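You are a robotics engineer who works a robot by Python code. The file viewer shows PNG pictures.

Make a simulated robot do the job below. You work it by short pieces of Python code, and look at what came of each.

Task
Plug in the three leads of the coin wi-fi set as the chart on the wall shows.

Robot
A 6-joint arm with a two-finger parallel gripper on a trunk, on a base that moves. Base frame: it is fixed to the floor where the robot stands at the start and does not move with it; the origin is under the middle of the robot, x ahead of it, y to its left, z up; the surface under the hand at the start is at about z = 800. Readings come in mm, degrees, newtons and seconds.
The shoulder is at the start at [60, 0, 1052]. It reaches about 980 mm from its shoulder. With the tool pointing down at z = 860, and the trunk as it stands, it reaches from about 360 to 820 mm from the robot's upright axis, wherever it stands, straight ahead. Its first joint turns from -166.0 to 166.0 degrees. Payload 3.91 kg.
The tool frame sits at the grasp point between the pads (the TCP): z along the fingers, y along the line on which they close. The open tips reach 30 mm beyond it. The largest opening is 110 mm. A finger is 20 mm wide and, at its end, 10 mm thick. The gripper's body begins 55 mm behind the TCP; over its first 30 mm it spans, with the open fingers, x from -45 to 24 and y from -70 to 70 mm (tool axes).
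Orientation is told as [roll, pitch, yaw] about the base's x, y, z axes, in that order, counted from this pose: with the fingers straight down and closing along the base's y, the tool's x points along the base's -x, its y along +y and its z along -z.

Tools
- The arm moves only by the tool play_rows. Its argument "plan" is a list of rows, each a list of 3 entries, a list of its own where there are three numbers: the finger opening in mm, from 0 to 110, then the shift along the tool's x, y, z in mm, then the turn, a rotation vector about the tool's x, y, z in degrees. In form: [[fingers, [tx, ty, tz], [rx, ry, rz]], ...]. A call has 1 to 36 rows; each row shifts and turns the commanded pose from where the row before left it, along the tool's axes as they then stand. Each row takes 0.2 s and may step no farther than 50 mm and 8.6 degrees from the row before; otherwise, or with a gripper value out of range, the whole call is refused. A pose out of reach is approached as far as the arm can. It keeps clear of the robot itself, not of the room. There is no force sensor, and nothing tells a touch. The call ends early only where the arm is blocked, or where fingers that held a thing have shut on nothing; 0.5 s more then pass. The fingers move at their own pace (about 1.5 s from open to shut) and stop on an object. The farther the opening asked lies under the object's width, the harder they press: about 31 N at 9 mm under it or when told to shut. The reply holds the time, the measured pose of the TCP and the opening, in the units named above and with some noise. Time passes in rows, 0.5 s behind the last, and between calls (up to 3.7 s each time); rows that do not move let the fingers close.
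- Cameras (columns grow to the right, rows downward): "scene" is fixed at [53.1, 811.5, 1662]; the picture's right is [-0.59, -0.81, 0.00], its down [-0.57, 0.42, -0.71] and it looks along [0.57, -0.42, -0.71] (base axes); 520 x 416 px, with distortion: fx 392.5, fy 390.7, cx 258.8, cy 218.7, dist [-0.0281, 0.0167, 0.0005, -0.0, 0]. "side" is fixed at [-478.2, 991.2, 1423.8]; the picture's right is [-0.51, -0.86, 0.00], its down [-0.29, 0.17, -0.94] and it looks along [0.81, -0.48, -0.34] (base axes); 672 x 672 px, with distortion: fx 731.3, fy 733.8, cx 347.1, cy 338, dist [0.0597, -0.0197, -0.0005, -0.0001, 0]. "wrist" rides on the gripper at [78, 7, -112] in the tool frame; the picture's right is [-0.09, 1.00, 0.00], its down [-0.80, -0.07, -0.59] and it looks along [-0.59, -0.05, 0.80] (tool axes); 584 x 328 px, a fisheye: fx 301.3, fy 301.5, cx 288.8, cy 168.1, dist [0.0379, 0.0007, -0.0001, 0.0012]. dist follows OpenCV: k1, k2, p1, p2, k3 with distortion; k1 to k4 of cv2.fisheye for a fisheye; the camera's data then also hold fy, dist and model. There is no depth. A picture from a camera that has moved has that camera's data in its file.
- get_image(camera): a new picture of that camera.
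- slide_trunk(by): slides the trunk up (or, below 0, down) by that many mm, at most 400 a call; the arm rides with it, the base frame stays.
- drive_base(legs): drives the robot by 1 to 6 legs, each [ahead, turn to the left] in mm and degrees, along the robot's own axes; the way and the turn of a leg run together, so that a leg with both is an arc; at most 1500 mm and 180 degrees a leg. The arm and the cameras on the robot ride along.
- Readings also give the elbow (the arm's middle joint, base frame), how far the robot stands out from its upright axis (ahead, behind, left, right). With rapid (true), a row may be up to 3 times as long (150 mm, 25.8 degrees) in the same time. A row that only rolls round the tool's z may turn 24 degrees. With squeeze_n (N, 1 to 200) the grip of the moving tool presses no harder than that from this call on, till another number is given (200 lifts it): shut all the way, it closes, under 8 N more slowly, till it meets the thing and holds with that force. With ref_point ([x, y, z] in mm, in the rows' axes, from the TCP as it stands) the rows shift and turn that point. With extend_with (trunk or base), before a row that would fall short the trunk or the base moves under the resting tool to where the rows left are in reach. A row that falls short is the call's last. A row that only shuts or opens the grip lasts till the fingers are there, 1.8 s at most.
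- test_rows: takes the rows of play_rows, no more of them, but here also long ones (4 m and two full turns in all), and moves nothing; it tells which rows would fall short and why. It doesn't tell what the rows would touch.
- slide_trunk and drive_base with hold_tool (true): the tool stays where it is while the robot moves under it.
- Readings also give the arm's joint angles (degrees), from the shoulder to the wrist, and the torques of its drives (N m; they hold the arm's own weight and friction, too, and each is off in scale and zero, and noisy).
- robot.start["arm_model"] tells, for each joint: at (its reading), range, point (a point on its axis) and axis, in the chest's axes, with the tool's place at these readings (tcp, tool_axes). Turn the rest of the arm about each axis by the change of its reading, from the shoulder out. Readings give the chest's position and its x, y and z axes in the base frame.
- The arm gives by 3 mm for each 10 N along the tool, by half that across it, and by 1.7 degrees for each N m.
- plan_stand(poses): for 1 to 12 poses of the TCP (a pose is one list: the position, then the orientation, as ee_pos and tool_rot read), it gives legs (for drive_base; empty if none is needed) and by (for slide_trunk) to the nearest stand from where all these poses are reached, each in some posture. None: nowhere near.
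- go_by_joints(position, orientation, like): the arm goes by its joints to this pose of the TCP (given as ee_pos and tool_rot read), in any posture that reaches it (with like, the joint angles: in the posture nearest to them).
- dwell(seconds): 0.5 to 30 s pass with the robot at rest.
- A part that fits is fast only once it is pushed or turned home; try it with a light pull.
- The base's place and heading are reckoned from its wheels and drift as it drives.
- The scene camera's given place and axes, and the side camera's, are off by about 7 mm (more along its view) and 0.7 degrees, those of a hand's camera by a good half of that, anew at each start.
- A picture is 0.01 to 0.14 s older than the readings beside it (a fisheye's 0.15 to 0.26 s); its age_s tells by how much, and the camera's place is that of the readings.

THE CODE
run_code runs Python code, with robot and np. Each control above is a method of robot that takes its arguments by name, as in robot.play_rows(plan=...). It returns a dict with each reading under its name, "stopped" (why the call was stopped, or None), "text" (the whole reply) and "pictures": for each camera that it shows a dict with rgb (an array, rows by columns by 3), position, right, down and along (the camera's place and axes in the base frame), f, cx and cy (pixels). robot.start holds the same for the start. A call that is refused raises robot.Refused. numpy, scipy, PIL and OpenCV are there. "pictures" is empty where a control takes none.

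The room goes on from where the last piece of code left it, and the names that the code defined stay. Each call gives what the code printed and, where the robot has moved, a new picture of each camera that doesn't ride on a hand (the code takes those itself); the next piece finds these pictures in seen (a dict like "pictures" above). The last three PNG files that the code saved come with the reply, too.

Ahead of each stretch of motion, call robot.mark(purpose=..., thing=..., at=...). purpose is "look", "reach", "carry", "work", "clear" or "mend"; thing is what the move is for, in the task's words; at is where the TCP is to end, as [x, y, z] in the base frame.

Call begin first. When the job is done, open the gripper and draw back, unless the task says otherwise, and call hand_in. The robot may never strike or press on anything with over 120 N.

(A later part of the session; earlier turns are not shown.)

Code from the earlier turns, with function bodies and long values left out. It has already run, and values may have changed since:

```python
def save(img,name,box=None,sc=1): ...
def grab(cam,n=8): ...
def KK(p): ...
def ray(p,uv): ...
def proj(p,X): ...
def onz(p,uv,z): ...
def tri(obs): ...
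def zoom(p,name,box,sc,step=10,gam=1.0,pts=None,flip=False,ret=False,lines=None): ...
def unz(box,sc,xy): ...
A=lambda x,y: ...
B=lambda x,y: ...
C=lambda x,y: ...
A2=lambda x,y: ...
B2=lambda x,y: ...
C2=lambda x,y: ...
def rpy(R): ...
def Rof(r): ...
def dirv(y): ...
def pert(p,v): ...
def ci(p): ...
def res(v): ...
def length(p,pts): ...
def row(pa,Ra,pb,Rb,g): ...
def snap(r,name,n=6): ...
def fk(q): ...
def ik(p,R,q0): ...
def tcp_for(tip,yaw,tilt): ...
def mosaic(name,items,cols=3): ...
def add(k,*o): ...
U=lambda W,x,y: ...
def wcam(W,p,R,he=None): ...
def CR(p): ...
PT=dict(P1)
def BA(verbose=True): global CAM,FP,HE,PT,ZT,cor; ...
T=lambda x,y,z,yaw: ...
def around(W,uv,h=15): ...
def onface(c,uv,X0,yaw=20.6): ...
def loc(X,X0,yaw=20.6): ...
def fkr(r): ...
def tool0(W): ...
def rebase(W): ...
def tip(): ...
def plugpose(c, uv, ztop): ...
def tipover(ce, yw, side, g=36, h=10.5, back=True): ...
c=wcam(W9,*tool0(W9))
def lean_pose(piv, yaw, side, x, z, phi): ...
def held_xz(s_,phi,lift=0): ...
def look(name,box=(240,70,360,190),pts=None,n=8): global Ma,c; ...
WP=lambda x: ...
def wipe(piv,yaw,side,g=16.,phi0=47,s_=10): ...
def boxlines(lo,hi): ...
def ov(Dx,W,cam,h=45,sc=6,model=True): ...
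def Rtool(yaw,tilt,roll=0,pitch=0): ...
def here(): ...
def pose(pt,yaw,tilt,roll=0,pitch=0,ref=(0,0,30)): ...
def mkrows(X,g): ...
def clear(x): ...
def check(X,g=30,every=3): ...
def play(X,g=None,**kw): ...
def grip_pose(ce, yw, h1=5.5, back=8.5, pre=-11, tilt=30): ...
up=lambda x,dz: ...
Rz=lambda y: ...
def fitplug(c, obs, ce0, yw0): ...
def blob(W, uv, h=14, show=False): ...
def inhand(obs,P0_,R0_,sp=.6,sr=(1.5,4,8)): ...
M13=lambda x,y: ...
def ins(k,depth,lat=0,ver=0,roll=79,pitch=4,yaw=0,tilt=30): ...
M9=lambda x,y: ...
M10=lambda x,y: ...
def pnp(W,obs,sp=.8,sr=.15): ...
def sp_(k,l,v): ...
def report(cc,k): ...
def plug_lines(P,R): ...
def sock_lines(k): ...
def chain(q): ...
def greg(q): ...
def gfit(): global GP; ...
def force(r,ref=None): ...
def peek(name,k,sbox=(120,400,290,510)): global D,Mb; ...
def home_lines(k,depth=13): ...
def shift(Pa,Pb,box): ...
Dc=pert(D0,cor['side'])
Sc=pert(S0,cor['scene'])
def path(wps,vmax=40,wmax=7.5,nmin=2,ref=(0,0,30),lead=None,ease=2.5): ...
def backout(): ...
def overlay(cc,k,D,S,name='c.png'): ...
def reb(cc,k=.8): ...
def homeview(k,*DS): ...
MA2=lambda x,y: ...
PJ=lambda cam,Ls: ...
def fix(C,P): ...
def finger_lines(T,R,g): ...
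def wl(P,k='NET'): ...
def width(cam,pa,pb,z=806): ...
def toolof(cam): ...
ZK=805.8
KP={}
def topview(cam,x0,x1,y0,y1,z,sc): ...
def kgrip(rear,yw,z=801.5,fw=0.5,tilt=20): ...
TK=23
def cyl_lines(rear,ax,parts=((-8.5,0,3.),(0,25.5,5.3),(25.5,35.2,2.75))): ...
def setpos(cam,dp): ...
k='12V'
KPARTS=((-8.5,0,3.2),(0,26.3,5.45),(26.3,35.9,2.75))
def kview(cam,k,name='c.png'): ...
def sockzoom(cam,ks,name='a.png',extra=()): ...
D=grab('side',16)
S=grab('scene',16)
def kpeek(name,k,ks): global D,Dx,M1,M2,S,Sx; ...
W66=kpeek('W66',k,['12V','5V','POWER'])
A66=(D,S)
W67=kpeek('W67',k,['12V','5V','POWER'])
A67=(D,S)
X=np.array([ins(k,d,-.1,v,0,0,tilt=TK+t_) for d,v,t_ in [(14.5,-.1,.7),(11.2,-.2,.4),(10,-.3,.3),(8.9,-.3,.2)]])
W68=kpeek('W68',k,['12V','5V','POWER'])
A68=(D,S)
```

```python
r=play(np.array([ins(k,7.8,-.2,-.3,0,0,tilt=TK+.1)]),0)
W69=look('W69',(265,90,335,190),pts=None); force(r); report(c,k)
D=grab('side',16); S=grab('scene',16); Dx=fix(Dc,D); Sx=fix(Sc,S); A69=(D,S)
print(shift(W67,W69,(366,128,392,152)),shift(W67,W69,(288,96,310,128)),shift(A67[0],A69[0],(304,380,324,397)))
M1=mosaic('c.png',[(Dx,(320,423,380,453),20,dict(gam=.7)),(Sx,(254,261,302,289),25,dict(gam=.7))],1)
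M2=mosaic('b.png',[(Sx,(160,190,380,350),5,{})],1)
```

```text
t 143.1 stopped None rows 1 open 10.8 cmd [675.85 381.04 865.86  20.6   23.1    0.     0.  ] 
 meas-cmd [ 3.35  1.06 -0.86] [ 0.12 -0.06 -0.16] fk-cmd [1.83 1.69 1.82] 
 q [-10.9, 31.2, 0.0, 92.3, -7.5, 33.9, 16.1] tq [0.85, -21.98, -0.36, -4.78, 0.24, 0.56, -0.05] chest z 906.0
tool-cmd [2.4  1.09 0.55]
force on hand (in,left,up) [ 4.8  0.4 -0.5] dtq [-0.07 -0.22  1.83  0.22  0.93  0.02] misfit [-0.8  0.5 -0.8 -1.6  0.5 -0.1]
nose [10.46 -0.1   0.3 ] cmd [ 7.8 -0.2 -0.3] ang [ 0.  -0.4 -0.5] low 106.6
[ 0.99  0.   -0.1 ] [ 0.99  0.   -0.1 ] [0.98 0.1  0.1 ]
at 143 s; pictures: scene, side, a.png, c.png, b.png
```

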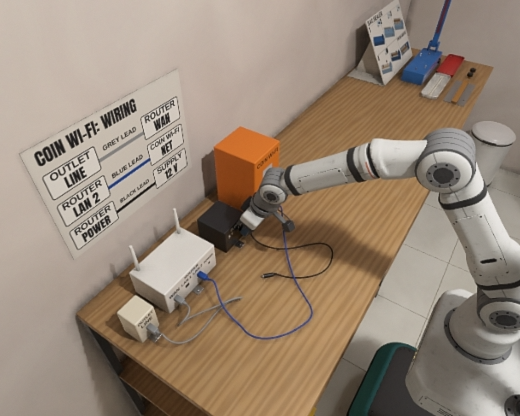

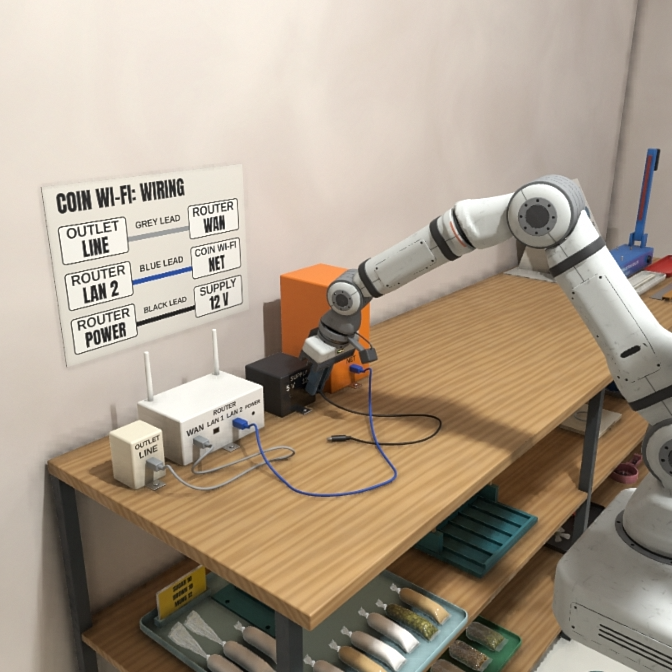

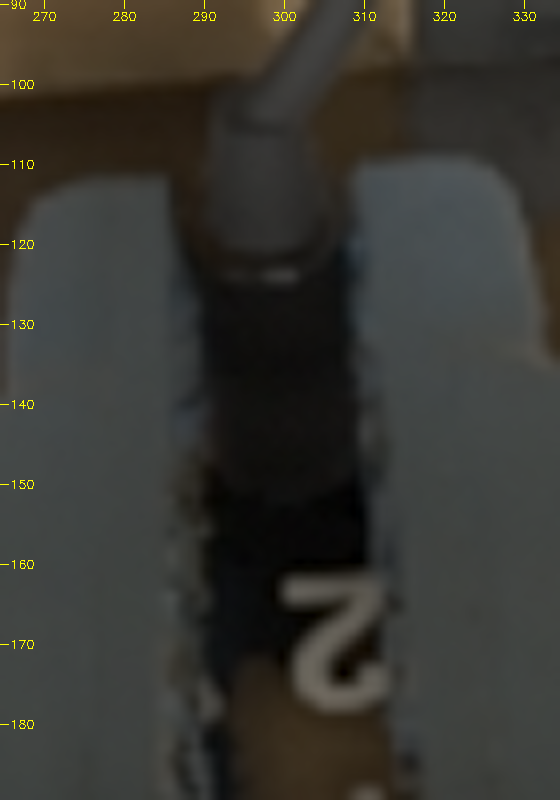

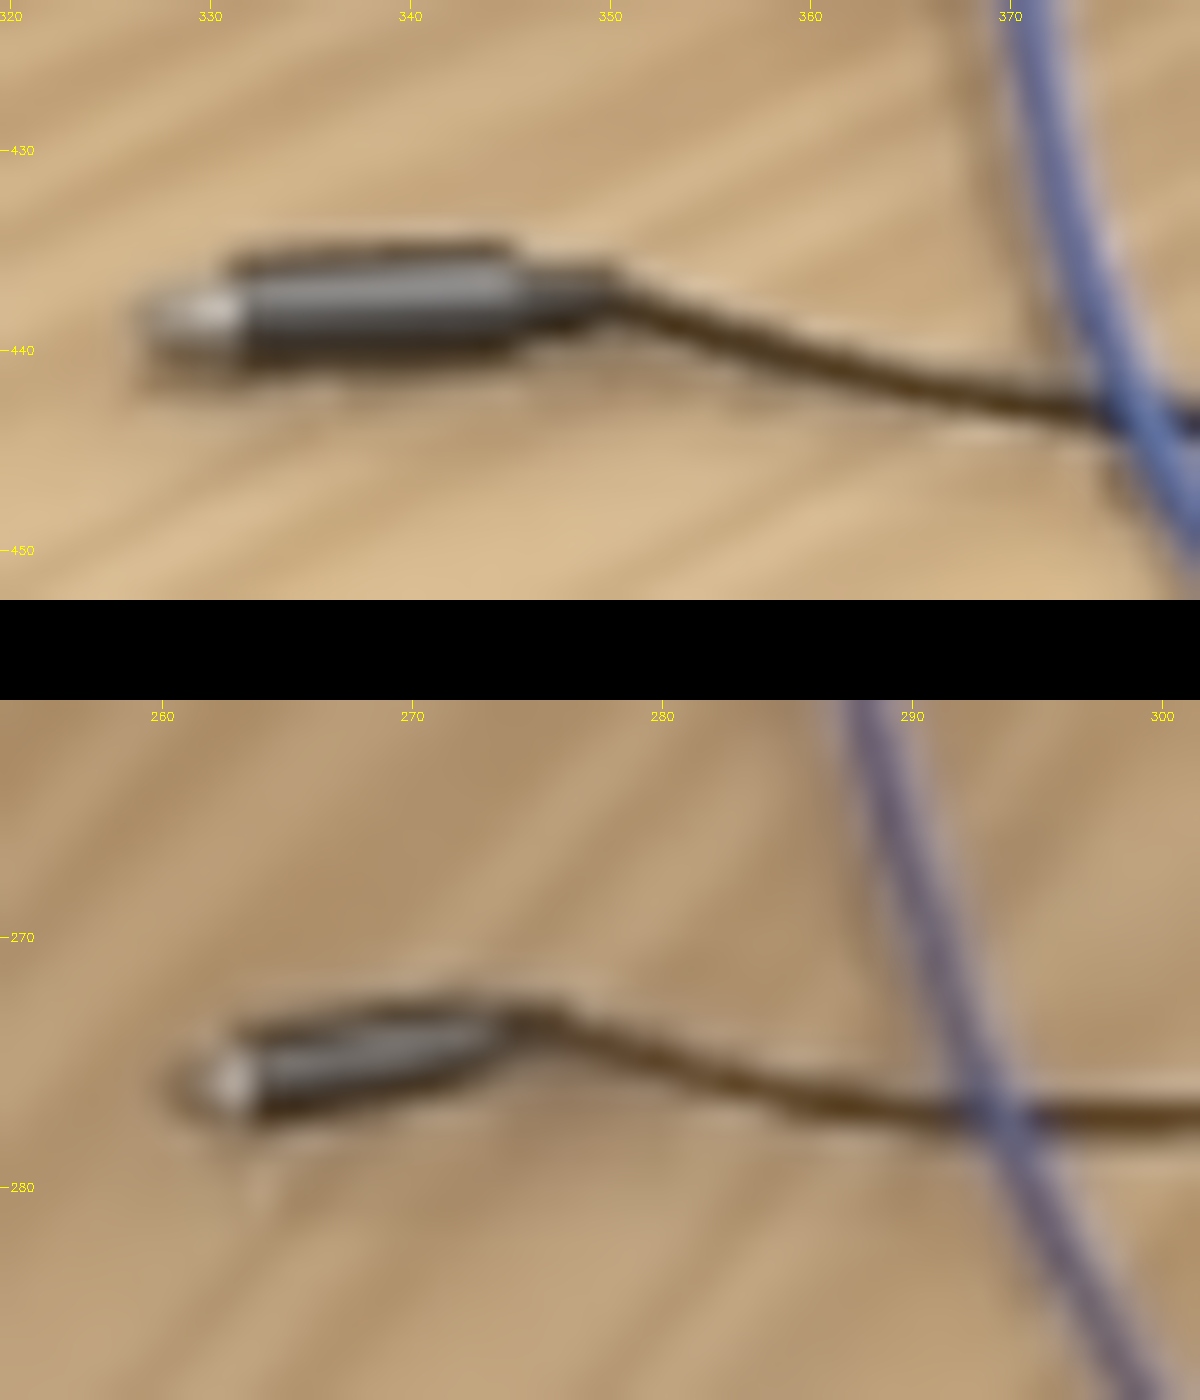

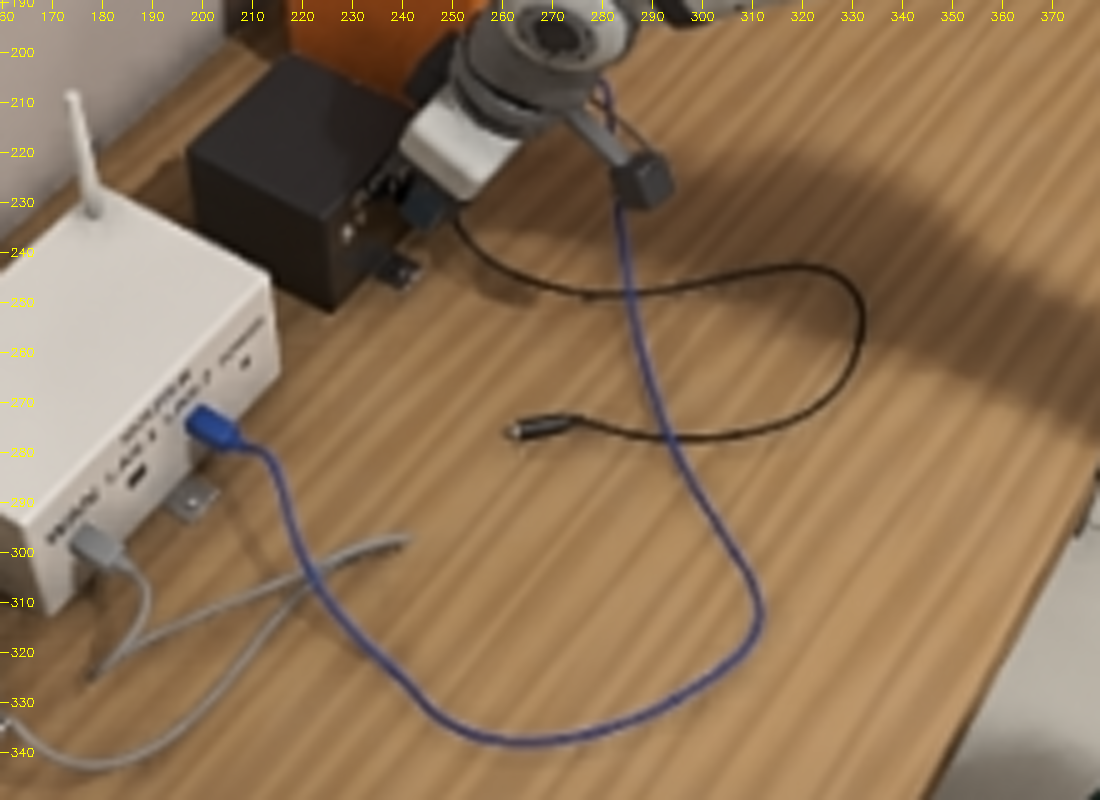

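```python
pk={'nose':((135,322),(168,1088)),'front':((240,315),(250,1074)),'rear':((522,298),(478,1040)),'boot':((620,295),(570,1025))}
for nm,(a_,b_) in pk.items():
    o=tri([M1(*a_),M1(*b_)]); pa=onz(Dx,M1(*a_)[1],ZK); pb=onz(Sx,M1(*b_)[1],ZK)
    KP[nm]=(pa+pb)/2; print(nm,o[0].round(1),pa.round(1),pb.round(1))
v=KP['nose']+KP['front']-KP['rear']-KP['boot']; ky=np.degrees(np.arctan2(v[1],v[0])); kr=(KP['front']+KP['rear'])/2-13.1*dirv(ky); print(kr,ky)
x0=ins(k,10,-.2,-.2,0,0,tilt=TK+.2)
robot.mark(purpose='clear',thing='black lead plug in SUPPLY 12 V',at=[float(v) for v in ins(k,-8,0,28,0,0,tilt=TK)[:3]])
r=play(np.array([x0,x0]),22)
W70=look('W70',(265,90,335,190),pts=None); force(r); report(c,k)
Gk=kgrip(kr,ky,tilt=TK); Hk=kgrip(kr,ky,z=820,fw=-2,tilt=TK)
X=path([ins(k,2,0,16,0,0,tilt=TK),pose([645,388,872],28,TK,0,0),pose([570,402,858],58,TK,0,0),Hk],vmax=26,ease=3)
print(len(X)); 
for x in X: print((x[:3]+Rtool(*x[3:])@[10,0,30]).round(1),x[3].round(1),np.round(clear(x)))
```

```text
nose [555.9 431.5 804.8] [554.3 432.4 805.8] [555.3 431.8 805.8]
front [552.  423.1 805. ] [550.7 423.6 805.8] [551.6 423.6 805.8]
rear [540.7 400.7 805.9] [540.9 400.1 805.8] [540.9 401.1 805.8]
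boot [536.7 392.1 806. ] [537.  392.2 805.8] [536.7 391.8 805.8]
[540.719 400.14  805.8  ] 65.95535451582266
t 143.9 stopped None rows 2 open 21.7 cmd [677.87 381.8  865.89  20.6   23.2    0.     0.  ] 
 meas-cmd [ 0.13  0.7  -0.49] [-0.4   0.28 -0.12] fk-cmd [0.11 0.52 1.61] 
 q [-10.9, 31.4, 0.0, 91.9, -7.7, 34.5, 16.1] tq [1.21, -21.49, -0.38, -7.08, 0.04, -0.26, -0.13] chest z 906.0
tool-cmd [-0.22  0.74  0.35]
force on hand (in,left,up) [ 0.1  0.3 -0. ] dtq [ 0.29  0.34 -0.46  0.02  0.11 -0.06] misfit [-0.5 -1.   2.1 -0.8 -1.   1.4]
nose [ 9.89  0.39 -0.09] cmd [10.  -0.2 -0.2] ang [-0.3 -0.  -0.4] low 106.5
11
[679.4 381.5 839.2] 20.6 [111. 192.  12.]
[671.7 380.1 851.9] 20.6 [124. 205.  20.]
[650.9 382.1 865.1] 24.5 [137. 218.  37.]
[627.5 384.8 867.8] 30.9 [140. 221.  57.]
[609.7 387.2 865.8] 38.2 [138. 219.  72.]
[593.8 389.6 862.9] 45.4 [135. 216.  84.]
[578.1 392.1 858.9] 52.7 [131. 212.  91.]
[559.8 395.1 850.7] 59.8 [123. 204. 102.]
[547.  397.1 835. ] 64.1 [107. 188. 110.]
[541.5 398.1 823.8] 65.6 [ 96. 177. 114.]
[539.9 398.3 820. ] 66.0 [ 92. 173. 115.]
at 144 s; pictures: scene, side, b.png, a.png
```

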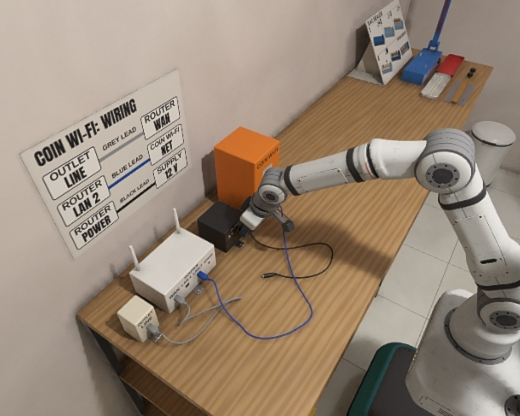

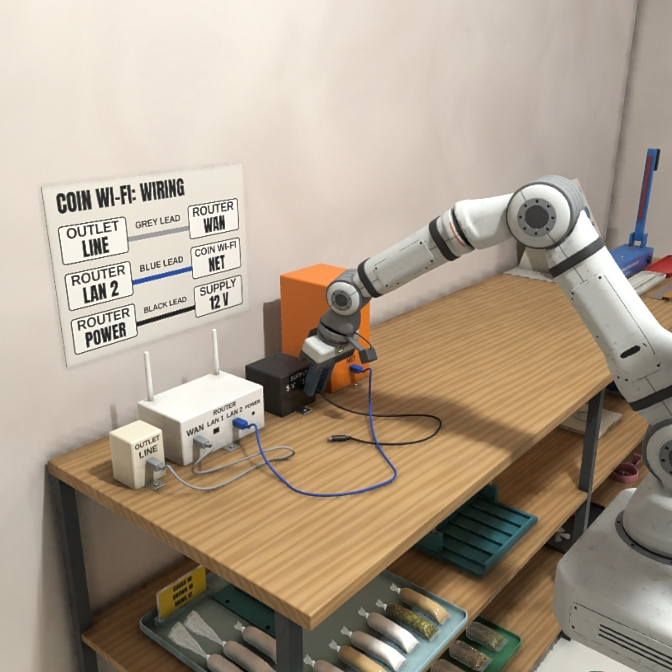

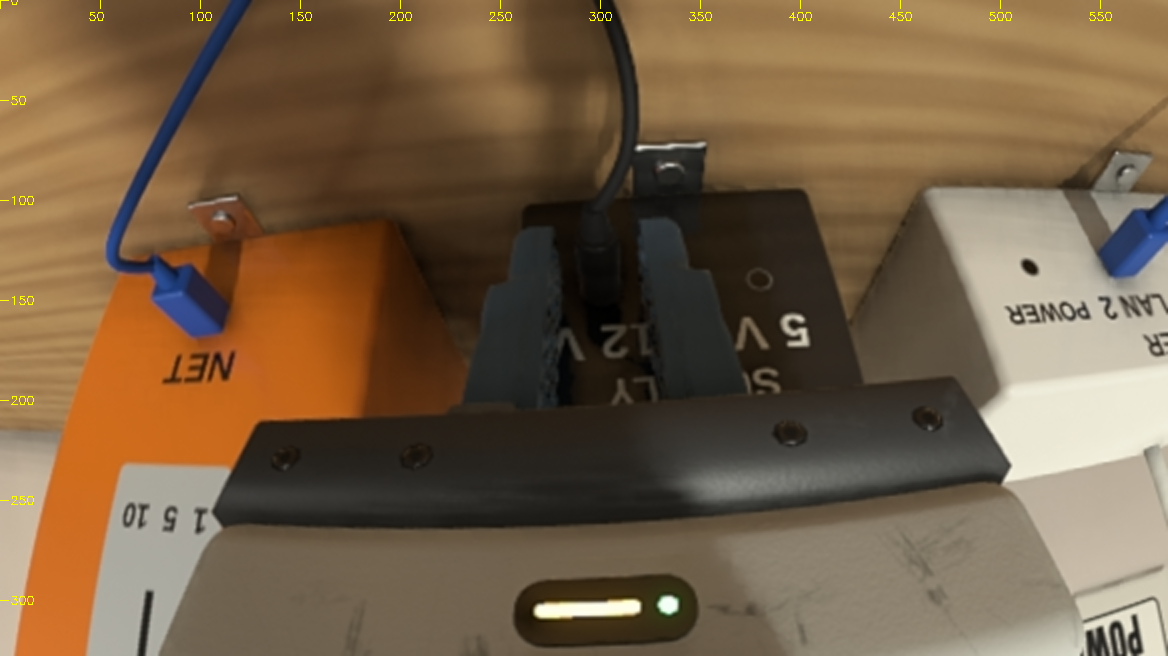

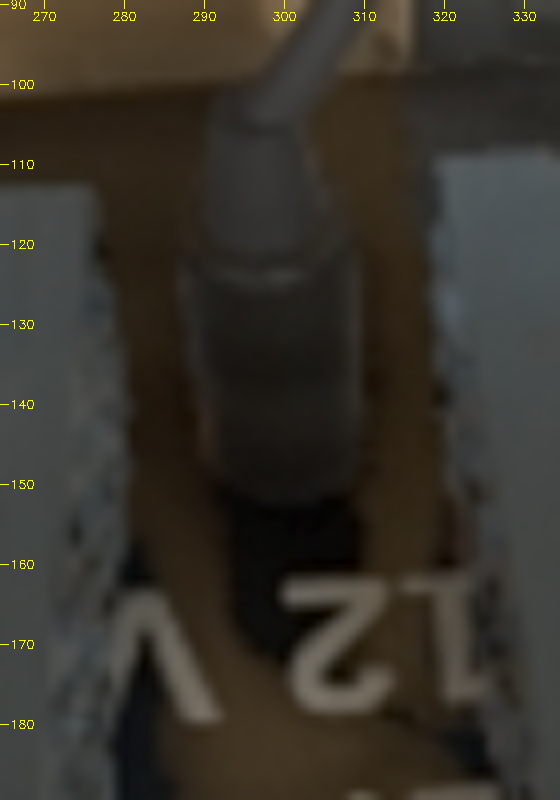

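```python
robot.mark(purpose='reach',thing='other plug of the black lead',at=[float(v) for v in Gk[:3]])
r=play(X,22,squeeze_n=200)
W71=look('W71',(265,60,335,150)); c71=c
D=grab('side',12); S=grab('scene',12); Dx=fix(Dc,D); Sx=fix(Sc,S)
kr[2]=805.6
L_=cyl_lines(kr,dirv(ky),KPARTS); FL=finger_lines(c['tp'],c['tR'],22)
M1=mosaic('c.png',[(Dx,(320,405,370,450),11,dict(gam=.7,lines=PJ(Dx,FL+L_))),(c,(278,66,322,136),8,dict(gam=.6,lines=PJ(c,L_))),(c,(278,66,322,136),8,dict(gam=.6))],3)
```

```text
t 146.5 stopped None rows 11 open 21.7 cmd [538.88 396.02 851.52  65.96  23.     0.     0.  ] 
 meas-cmd [ 2.82  1.08 -2.22] [-0.07  0.33 -0.24] fk-cmd [1.19 2.05 0.96] 
 q [-13.7, 20.9, 0.0, 112.2, 25.1, 29.6, -51.9] tq [1.38, -17.26, -0.22, -5.99, 0.3, -0.18, -0.08] chest z 906.0
tool-cmd [ 1.71  1.5  -0.84]
at 147 s; pictures: scene, side, b.png, a.png, c.png
```

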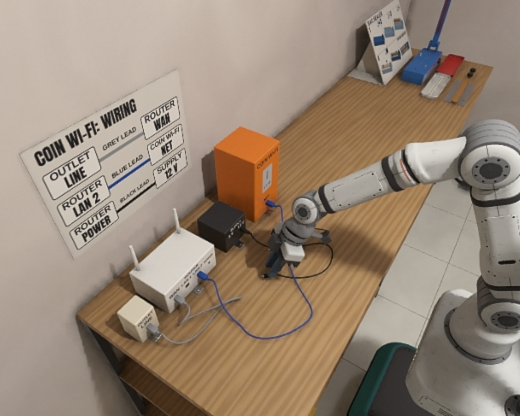

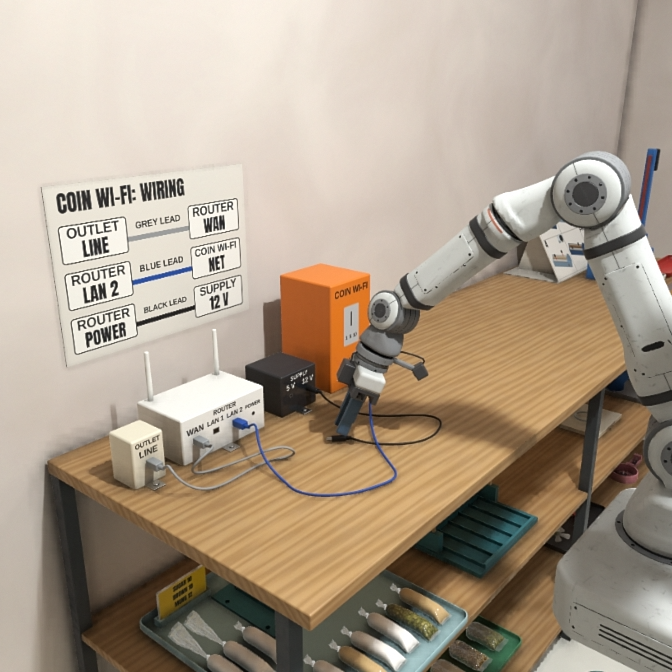

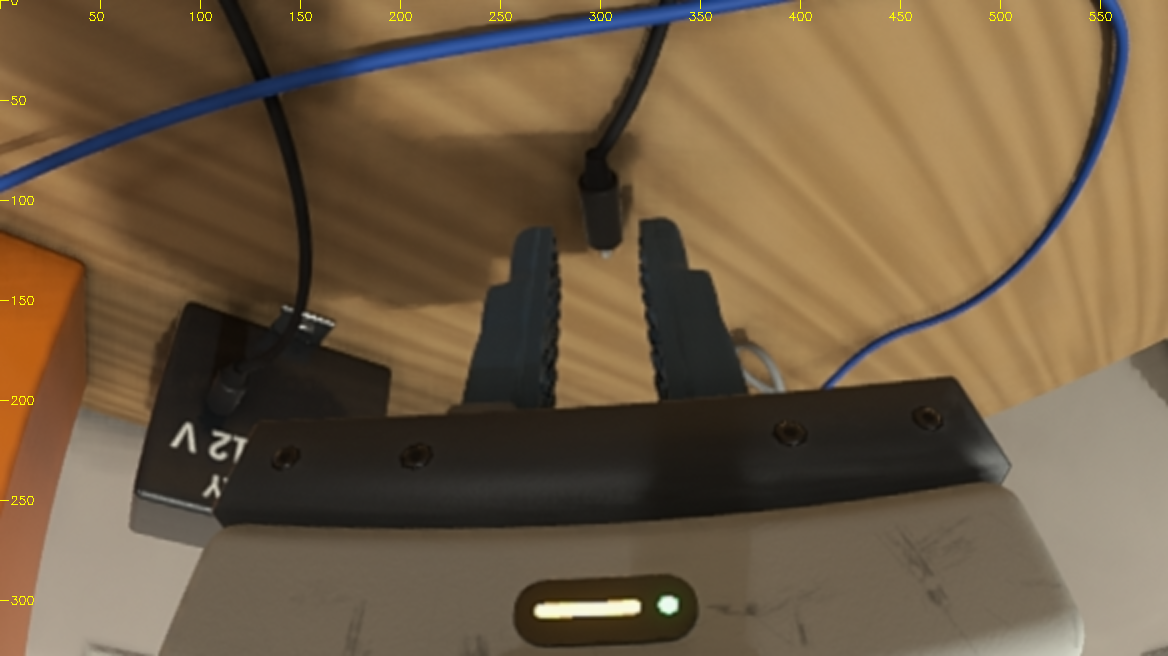

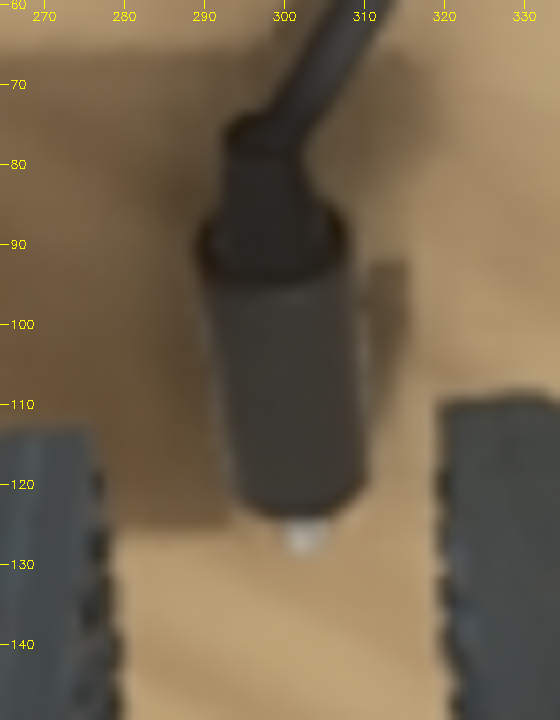

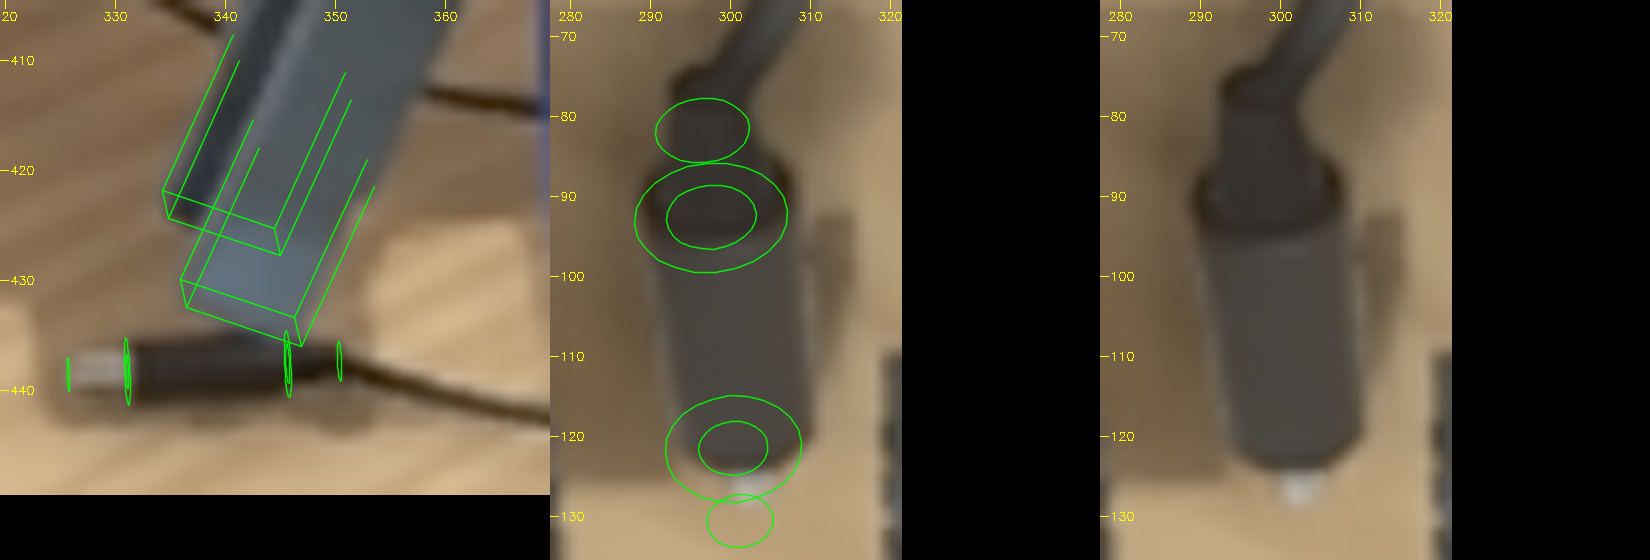

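```python
reb(c,.7)
ky=66.4
Gk=kgrip(kr,ky,z=801.2,fw=0.6,tilt=TK)
X=path([Gk],vmax=9); X=np.vstack([X,X[-1]])
r=play(X,[22]*(len(X)-3)+[18,18,0],squeeze_n=24)
W72=look('W72',(265,85,335,175)); force(r)
D=grab('side',12); S=grab('scene',12); Dx=fix(Dc,D); Sx=fix(Sc,S)
L_=cyl_lines(kr,dirv(ky),KPARTS); FL=finger_lines(c['tp'],c['tR'],10.8)
M1=mosaic('c.png',[(Dx,(320,410,365,455),11,dict(gam=.7,lines=PJ(Dx,FL+L_))),(c,(278,92,322,162),8,dict(gam=.6,lines=PJ(c,L_))),(c,(278,92,322,162),8,dict(gam=.6))],3)
```

```text
t 148.8 stopped None rows 6 open 10.5 cmd [539.95 398.38 832.72  66.4   23.     0.     0.  ] 
 meas-cmd [ 0.05 -1.78 -0.62] [ 0.02  0.29 -0.18] fk-cmd [-0.71 -2.    1.8 ] 
 q [-13.5, 22.4, 0.0, 113.3, 27.6, 27.5, -55.2] tq [0.65, -17.39, -0.68, -5.82, 0.15, -0.18, 0.0] chest z 906.0
tool-cmd [-0.59 -1.77  0.25]
force on hand (in,left,up) [-0.3 -0.4  0.7] dtq [-0.27  0.4  -0.16 -0.1   0.02  0.07] misfit [ 0.6 -0.2  1.   1.5 -0.3 -1.4]
at 149 s; pictures: scene, side, b.png, a.png, c.png
```

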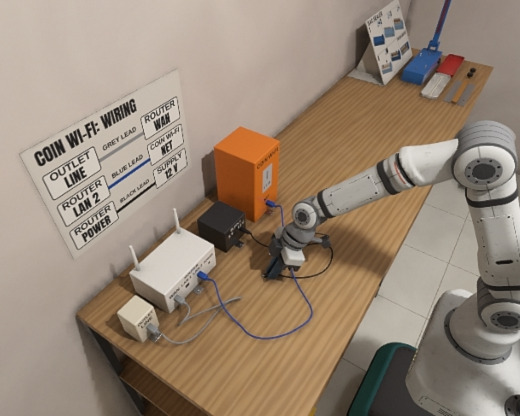

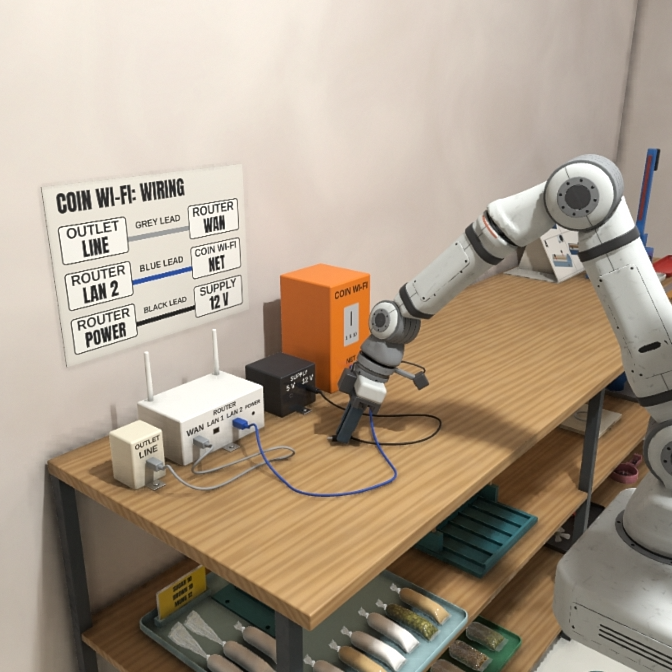

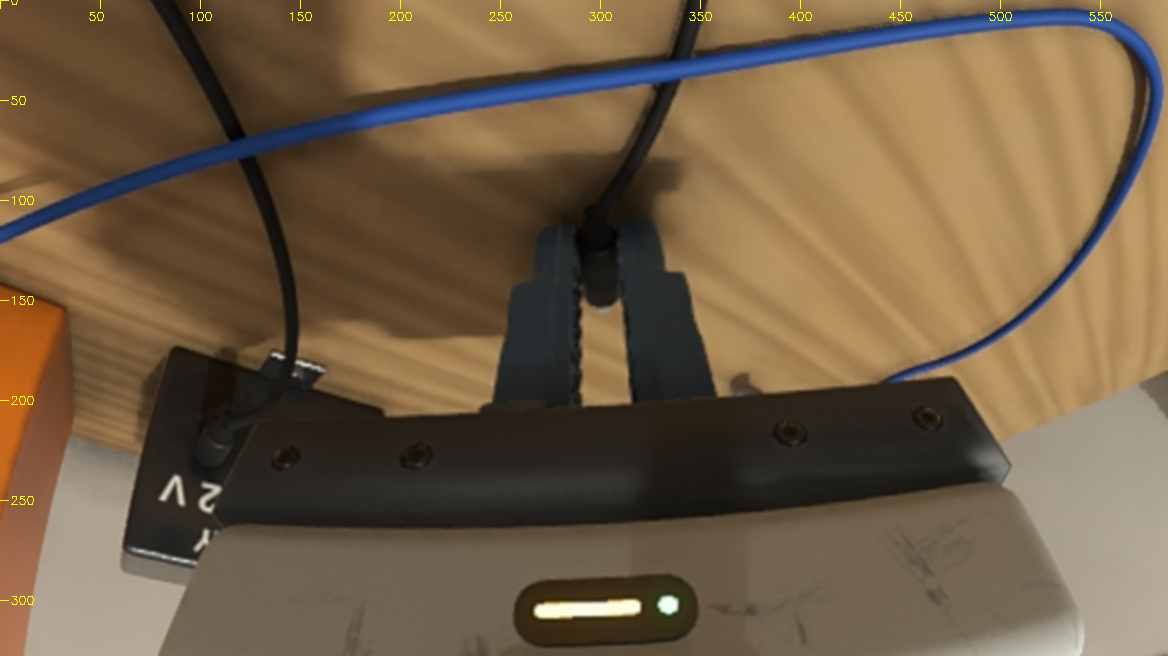

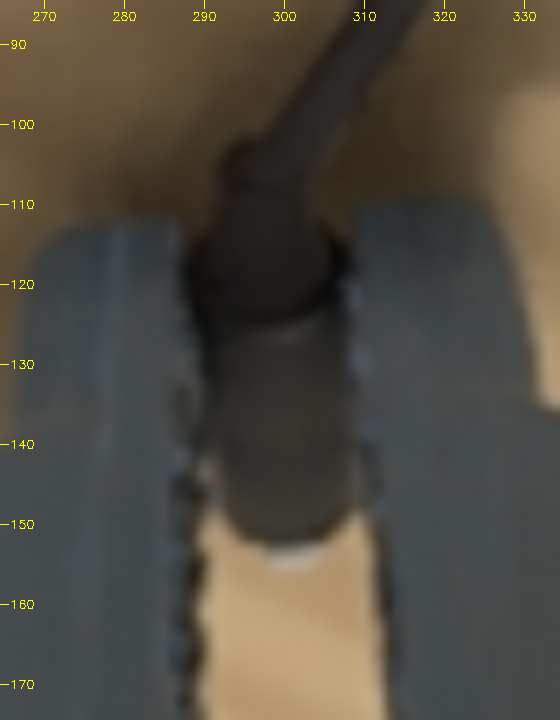

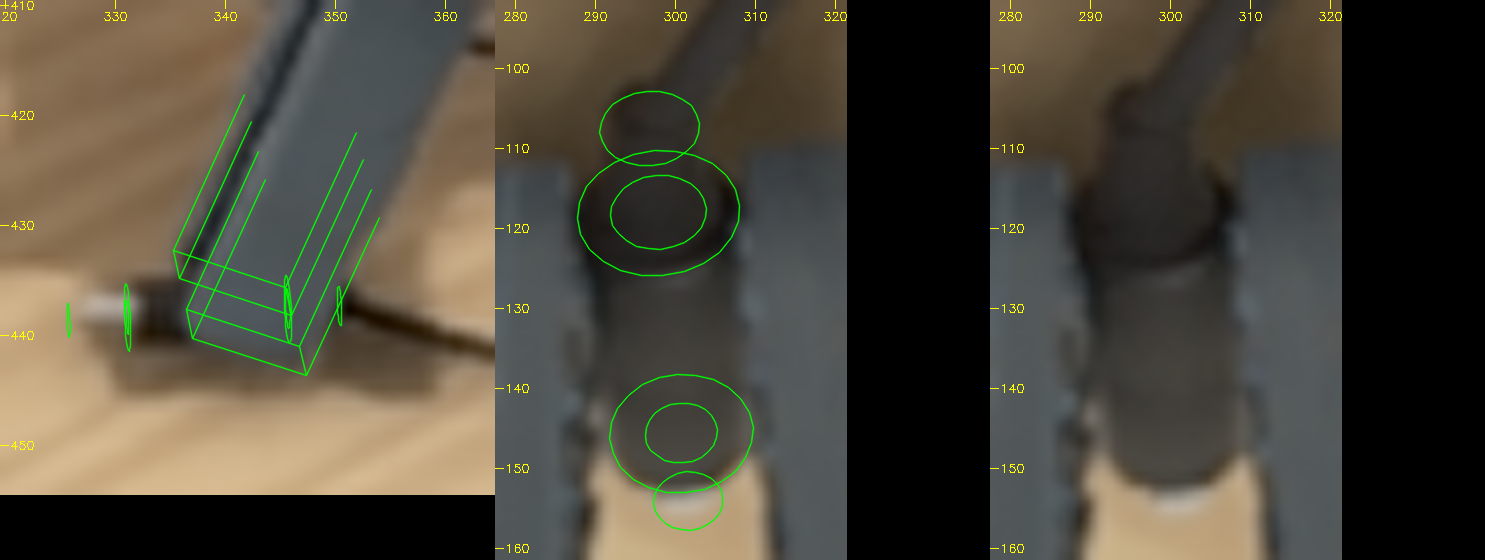

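```python
T_,R_=c['tp'],c['tR']
a_=onz(c,np.array([297.7,117.8]),805.6); b_=onz(c,np.array([300.3,152.8]),811.0); b_[2]=805.6
ax_=(b_-a_)/np.linalg.norm(b_-a_); print(a_,b_,np.linalg.norm(b_-a_))
KR=R_.T@(a_-T_); KA=R_.T@ax_; NP=KR+35.7*KA; print(KR,KA,NP)
PR=np.array([KA,[0,1,0],np.cross(KA,[0,1,0])]).T; PL=KR+13*KA
reb(c,.8)
print('grey apex',tri([(Dx,np.array([294.,452])),(Sx,np.array([241.,297.5]))]))
k='POWER'
E=ins(k,-20,0,3,0,0,tilt=TK)
t0_=tip(); tE=E[:3]+Rtool(*E[3:])@[0,0,30]; print(t0_,tE)
X=path([pose(t0_+[2,3,14],65,TK,0,0),pose([565,440,838],50,TK,0,0),pose([592,492,844],27,TK,0,0),E],vmax=22,ease=3)
print(X.round(1))
```

```text
[540.754 399.935 805.6  ] [551.643 423.695 805.6  ] 26.13588156779453
[ 7.363 -0.085 26.606] [-0.921 -0.015  0.39 ] [-25.506  -0.621  40.529]
grey apex (array([523.449, 513.512, 815.665]), [array([-1. ,  0.2]), array([ 0.6, -0.2])])
[544.139 407.707 805.283] [607.726 514.138 841.838]
[[539.6 397.3 837.1  66.3  23.    0.    0. ]
 [541.8 401.2 848.9  64.5  23.    0.    0. ]
 [549.6 415.5 859.9  57.4  23.    0.    0. ]
 [557.3 430.8 865.6  50.1  23.    0.    0. ]
 [564.3 446.9 868.3  42.9  23.    0.    0. ]
 [571.1 463.8 870.3  35.6  23.    0.    0. ]
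 [579.3 482.5 871.5  28.4  23.    0.    0. ]
 [588.5 498.3 871.2  23.5  23.    0.    0. ]
 [594.6 507.2 870.1  21.2  23.    0.    0. ]
 [596.8 510.  869.5  20.6  23.    0.    0. ]]
at 149 s; pictures: none, as the robot has not moved
```

```python
robot.mark(purpose='carry',thing='black lead plug to ROUTER POWER',at=[float(v) for v in ins(k,-4,0,0,0,0,tilt=TK)[:3]])
r=play(X,0)
W73=kpeek('W73',k,['POWER','5V','LAN1'])
```

```text
t 151.2 stopped None rows 10 open 10.5 cmd [596.75 510.01 869.45  20.6   23.     0.     0.  ] 
 meas-cmd [0.25 1.59 0.15] [-0.07  0.19 -0.1 ] fk-cmd [-0.56  1.69  3.25] 
 q [-25.9, 33.2, 0.0, 87.9, -15.4, 39.0, 35.9] tq [0.83, -22.79, -0.51, -6.82, -0.15, -0.34, -0.1] chest z 906.0
tool-cmd [-0.24  1.33  1.22]
force on hand (in,left,up) [ 0.  -0.  -0.4] dtq [-0.09 -0.26 -0.09 -0.08 -0.03 -0.03] misfit [ 0.4  0.  -0.3  0.9 -0.   0.6]
nose [-19.82   1.31   4.13] cmd [-20.   0.   3.] ang [ 0.   0.1 -0.5] low 111.1
at 151 s; pictures: scene, side, b.png, c.png, a.png
```

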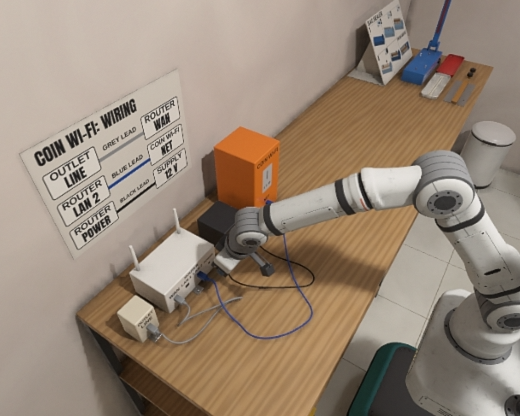

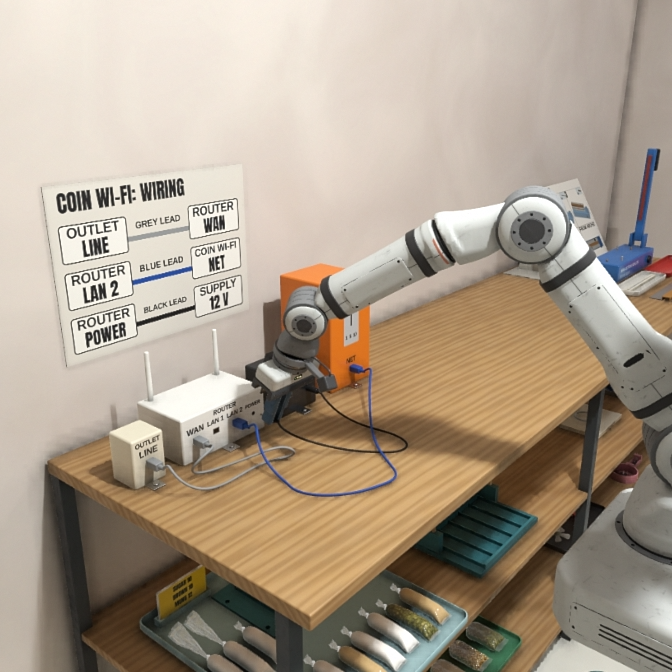

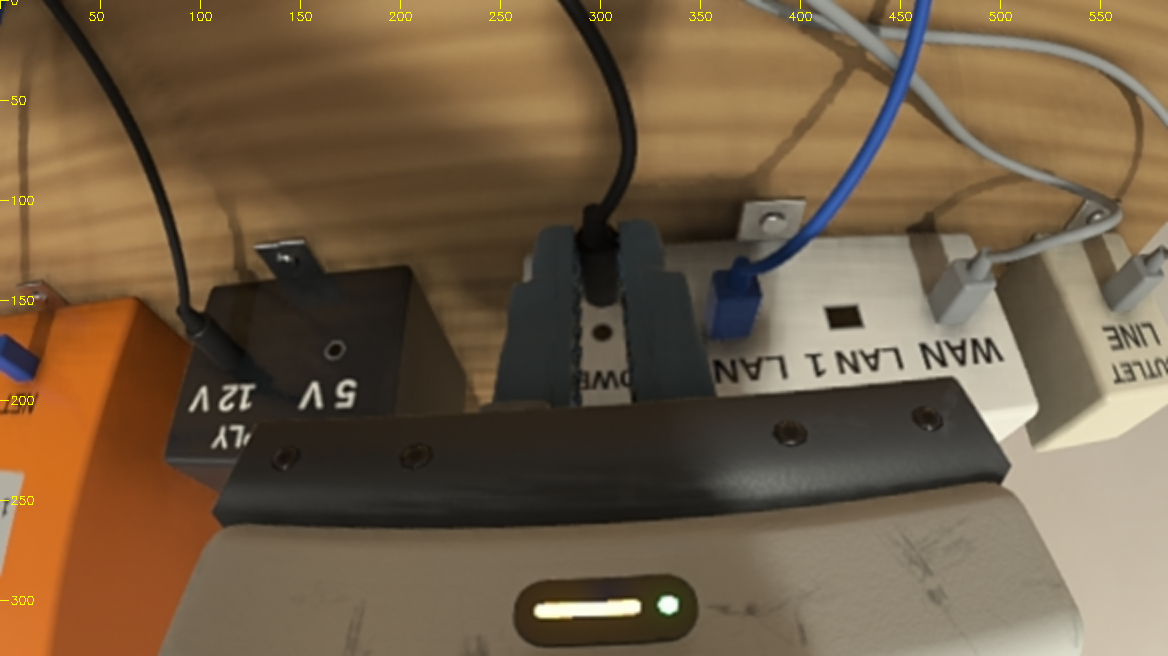

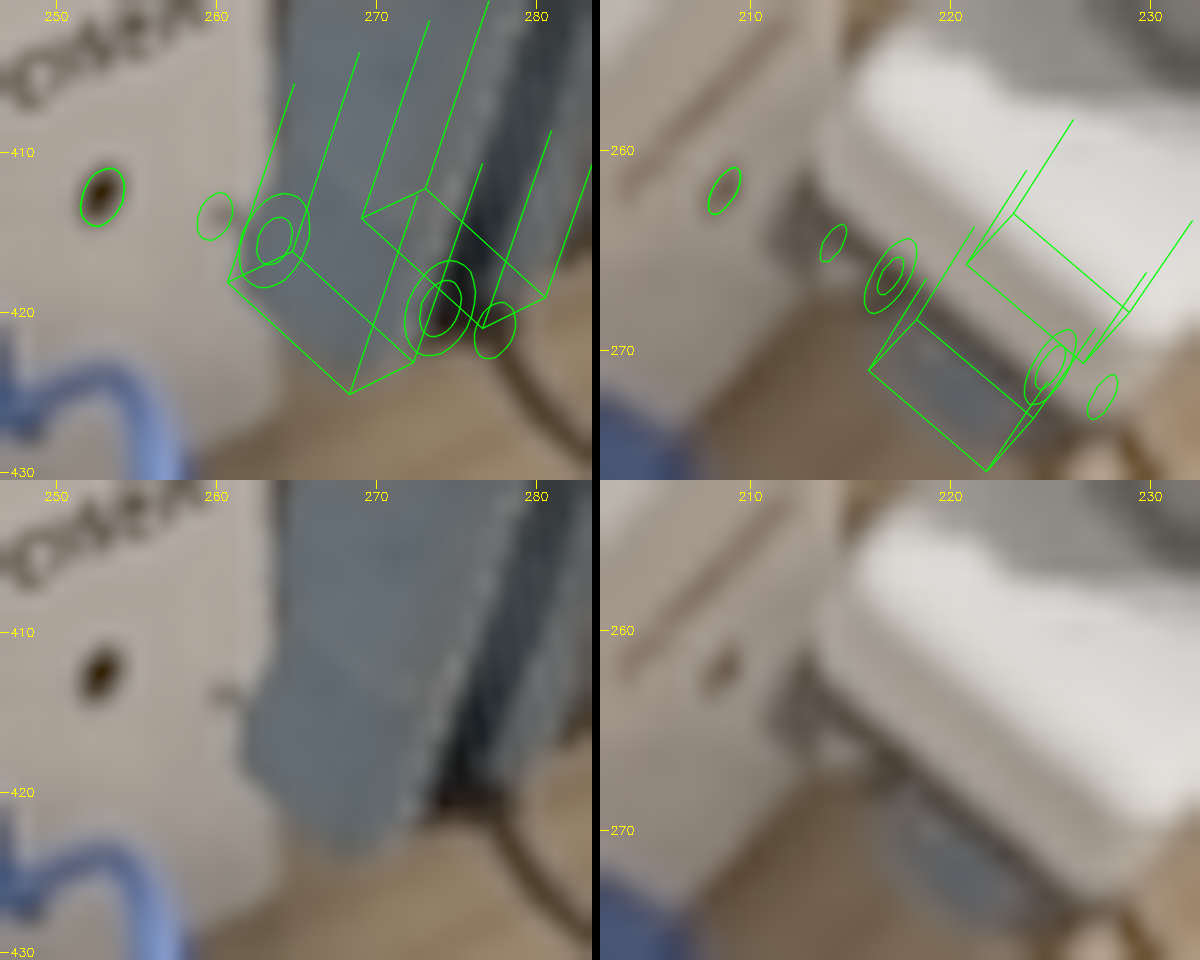

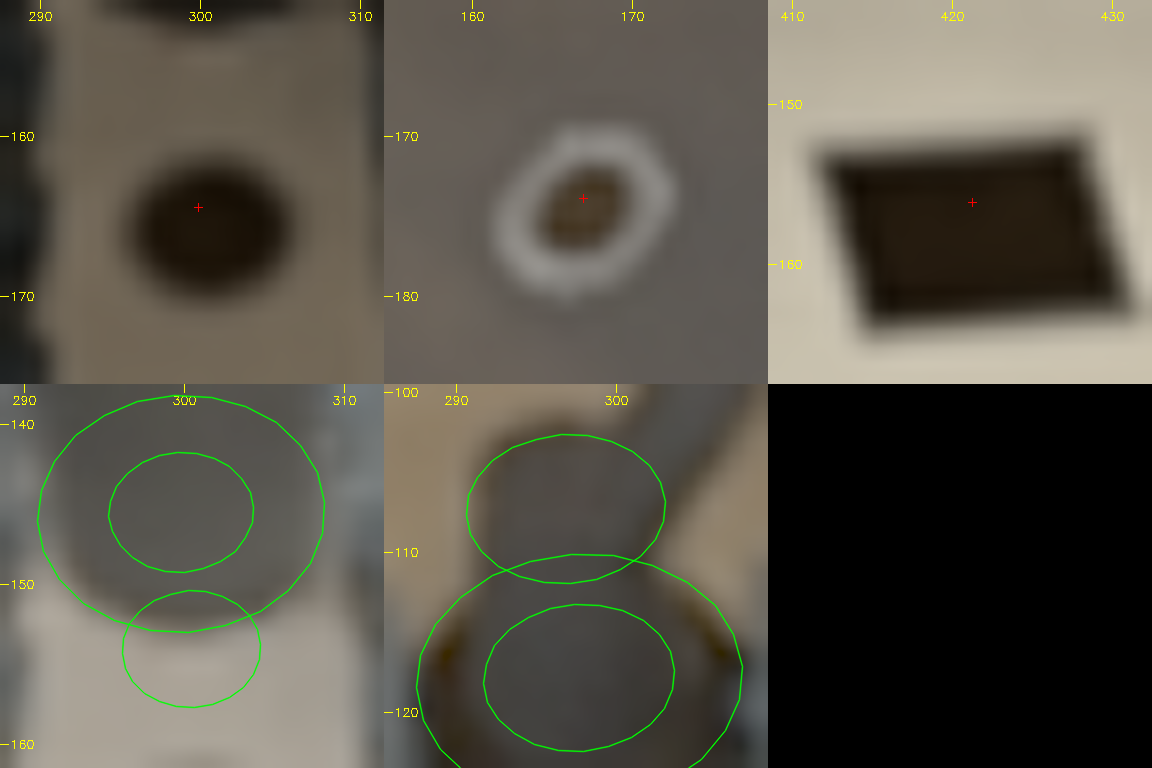

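```python
cc=pnp(W73,[(PT['POWER'],M2(210,230)[1],.1),(PT['5V'],M2(583,210)[1],.3),(PT['LAN1'],M2(978,233)[1],.3)])
report(cc,k)
c2=setpos(c,(cc['tp']-c['tp'])*.5); report(c2,k)
reb(c2,.8)
X=path([ins(k,-11,0,1.8,0,0,.4,tilt=TK),ins(k,-5,0,1.0,0,0,.5,tilt=TK)],vmax=7,ref=NP)
r=play(X,0)
W74=kpeek('W74',k,['POWER','5V','LAN1'])
```

```text
pnp [-0.14 -0.66 -0.93 -0.1   0.    0.19] [-0.6 -0.1  1.1  0.5  0.9 -0.6]
nose [-20.21   0.82   3.17] cmd [-20.   0.   3.] ang [-0.1  0.1 -0.3] low 110.2
nose [-20.01   1.02   3.66] cmd [-20.   0.   3.] ang [ 0.   0.1 -0.5] low 110.6
t 152.6 stopped None rows 5 open 10.5 cmd [610.91 514.97 867.45  21.1   23.     0.     0.  ] 
 meas-cmd [ 1.89  0.23 -0.85] [-0.07  0.19 -0.1 ] fk-cmd [1.35 0.73 1.11] 
 q [-25.0, 35.3, 0.0, 84.9, -14.4, 39.6, 33.6] tq [0.49, -23.41, -0.58, -7.02, -0.09, -0.34, -0.01] chest z 906.0
tool-cmd [ 1.97  0.14 -0.14]
force on hand (in,left,up) [ 0.3 -0.3 -0.4] dtq [-0.43 -0.16 -0.23 -0.03 -0.03  0.06] misfit [ 0.7 -0.4  0.3  0.9 -0.2 -1.3]
nose [-3.17 -0.56  0.78] cmd [-5.  0.  1.] ang [0.  0.1 0. ] low 107.7
at 153 s; pictures: scene, side, b.png, c.png, a.png
```

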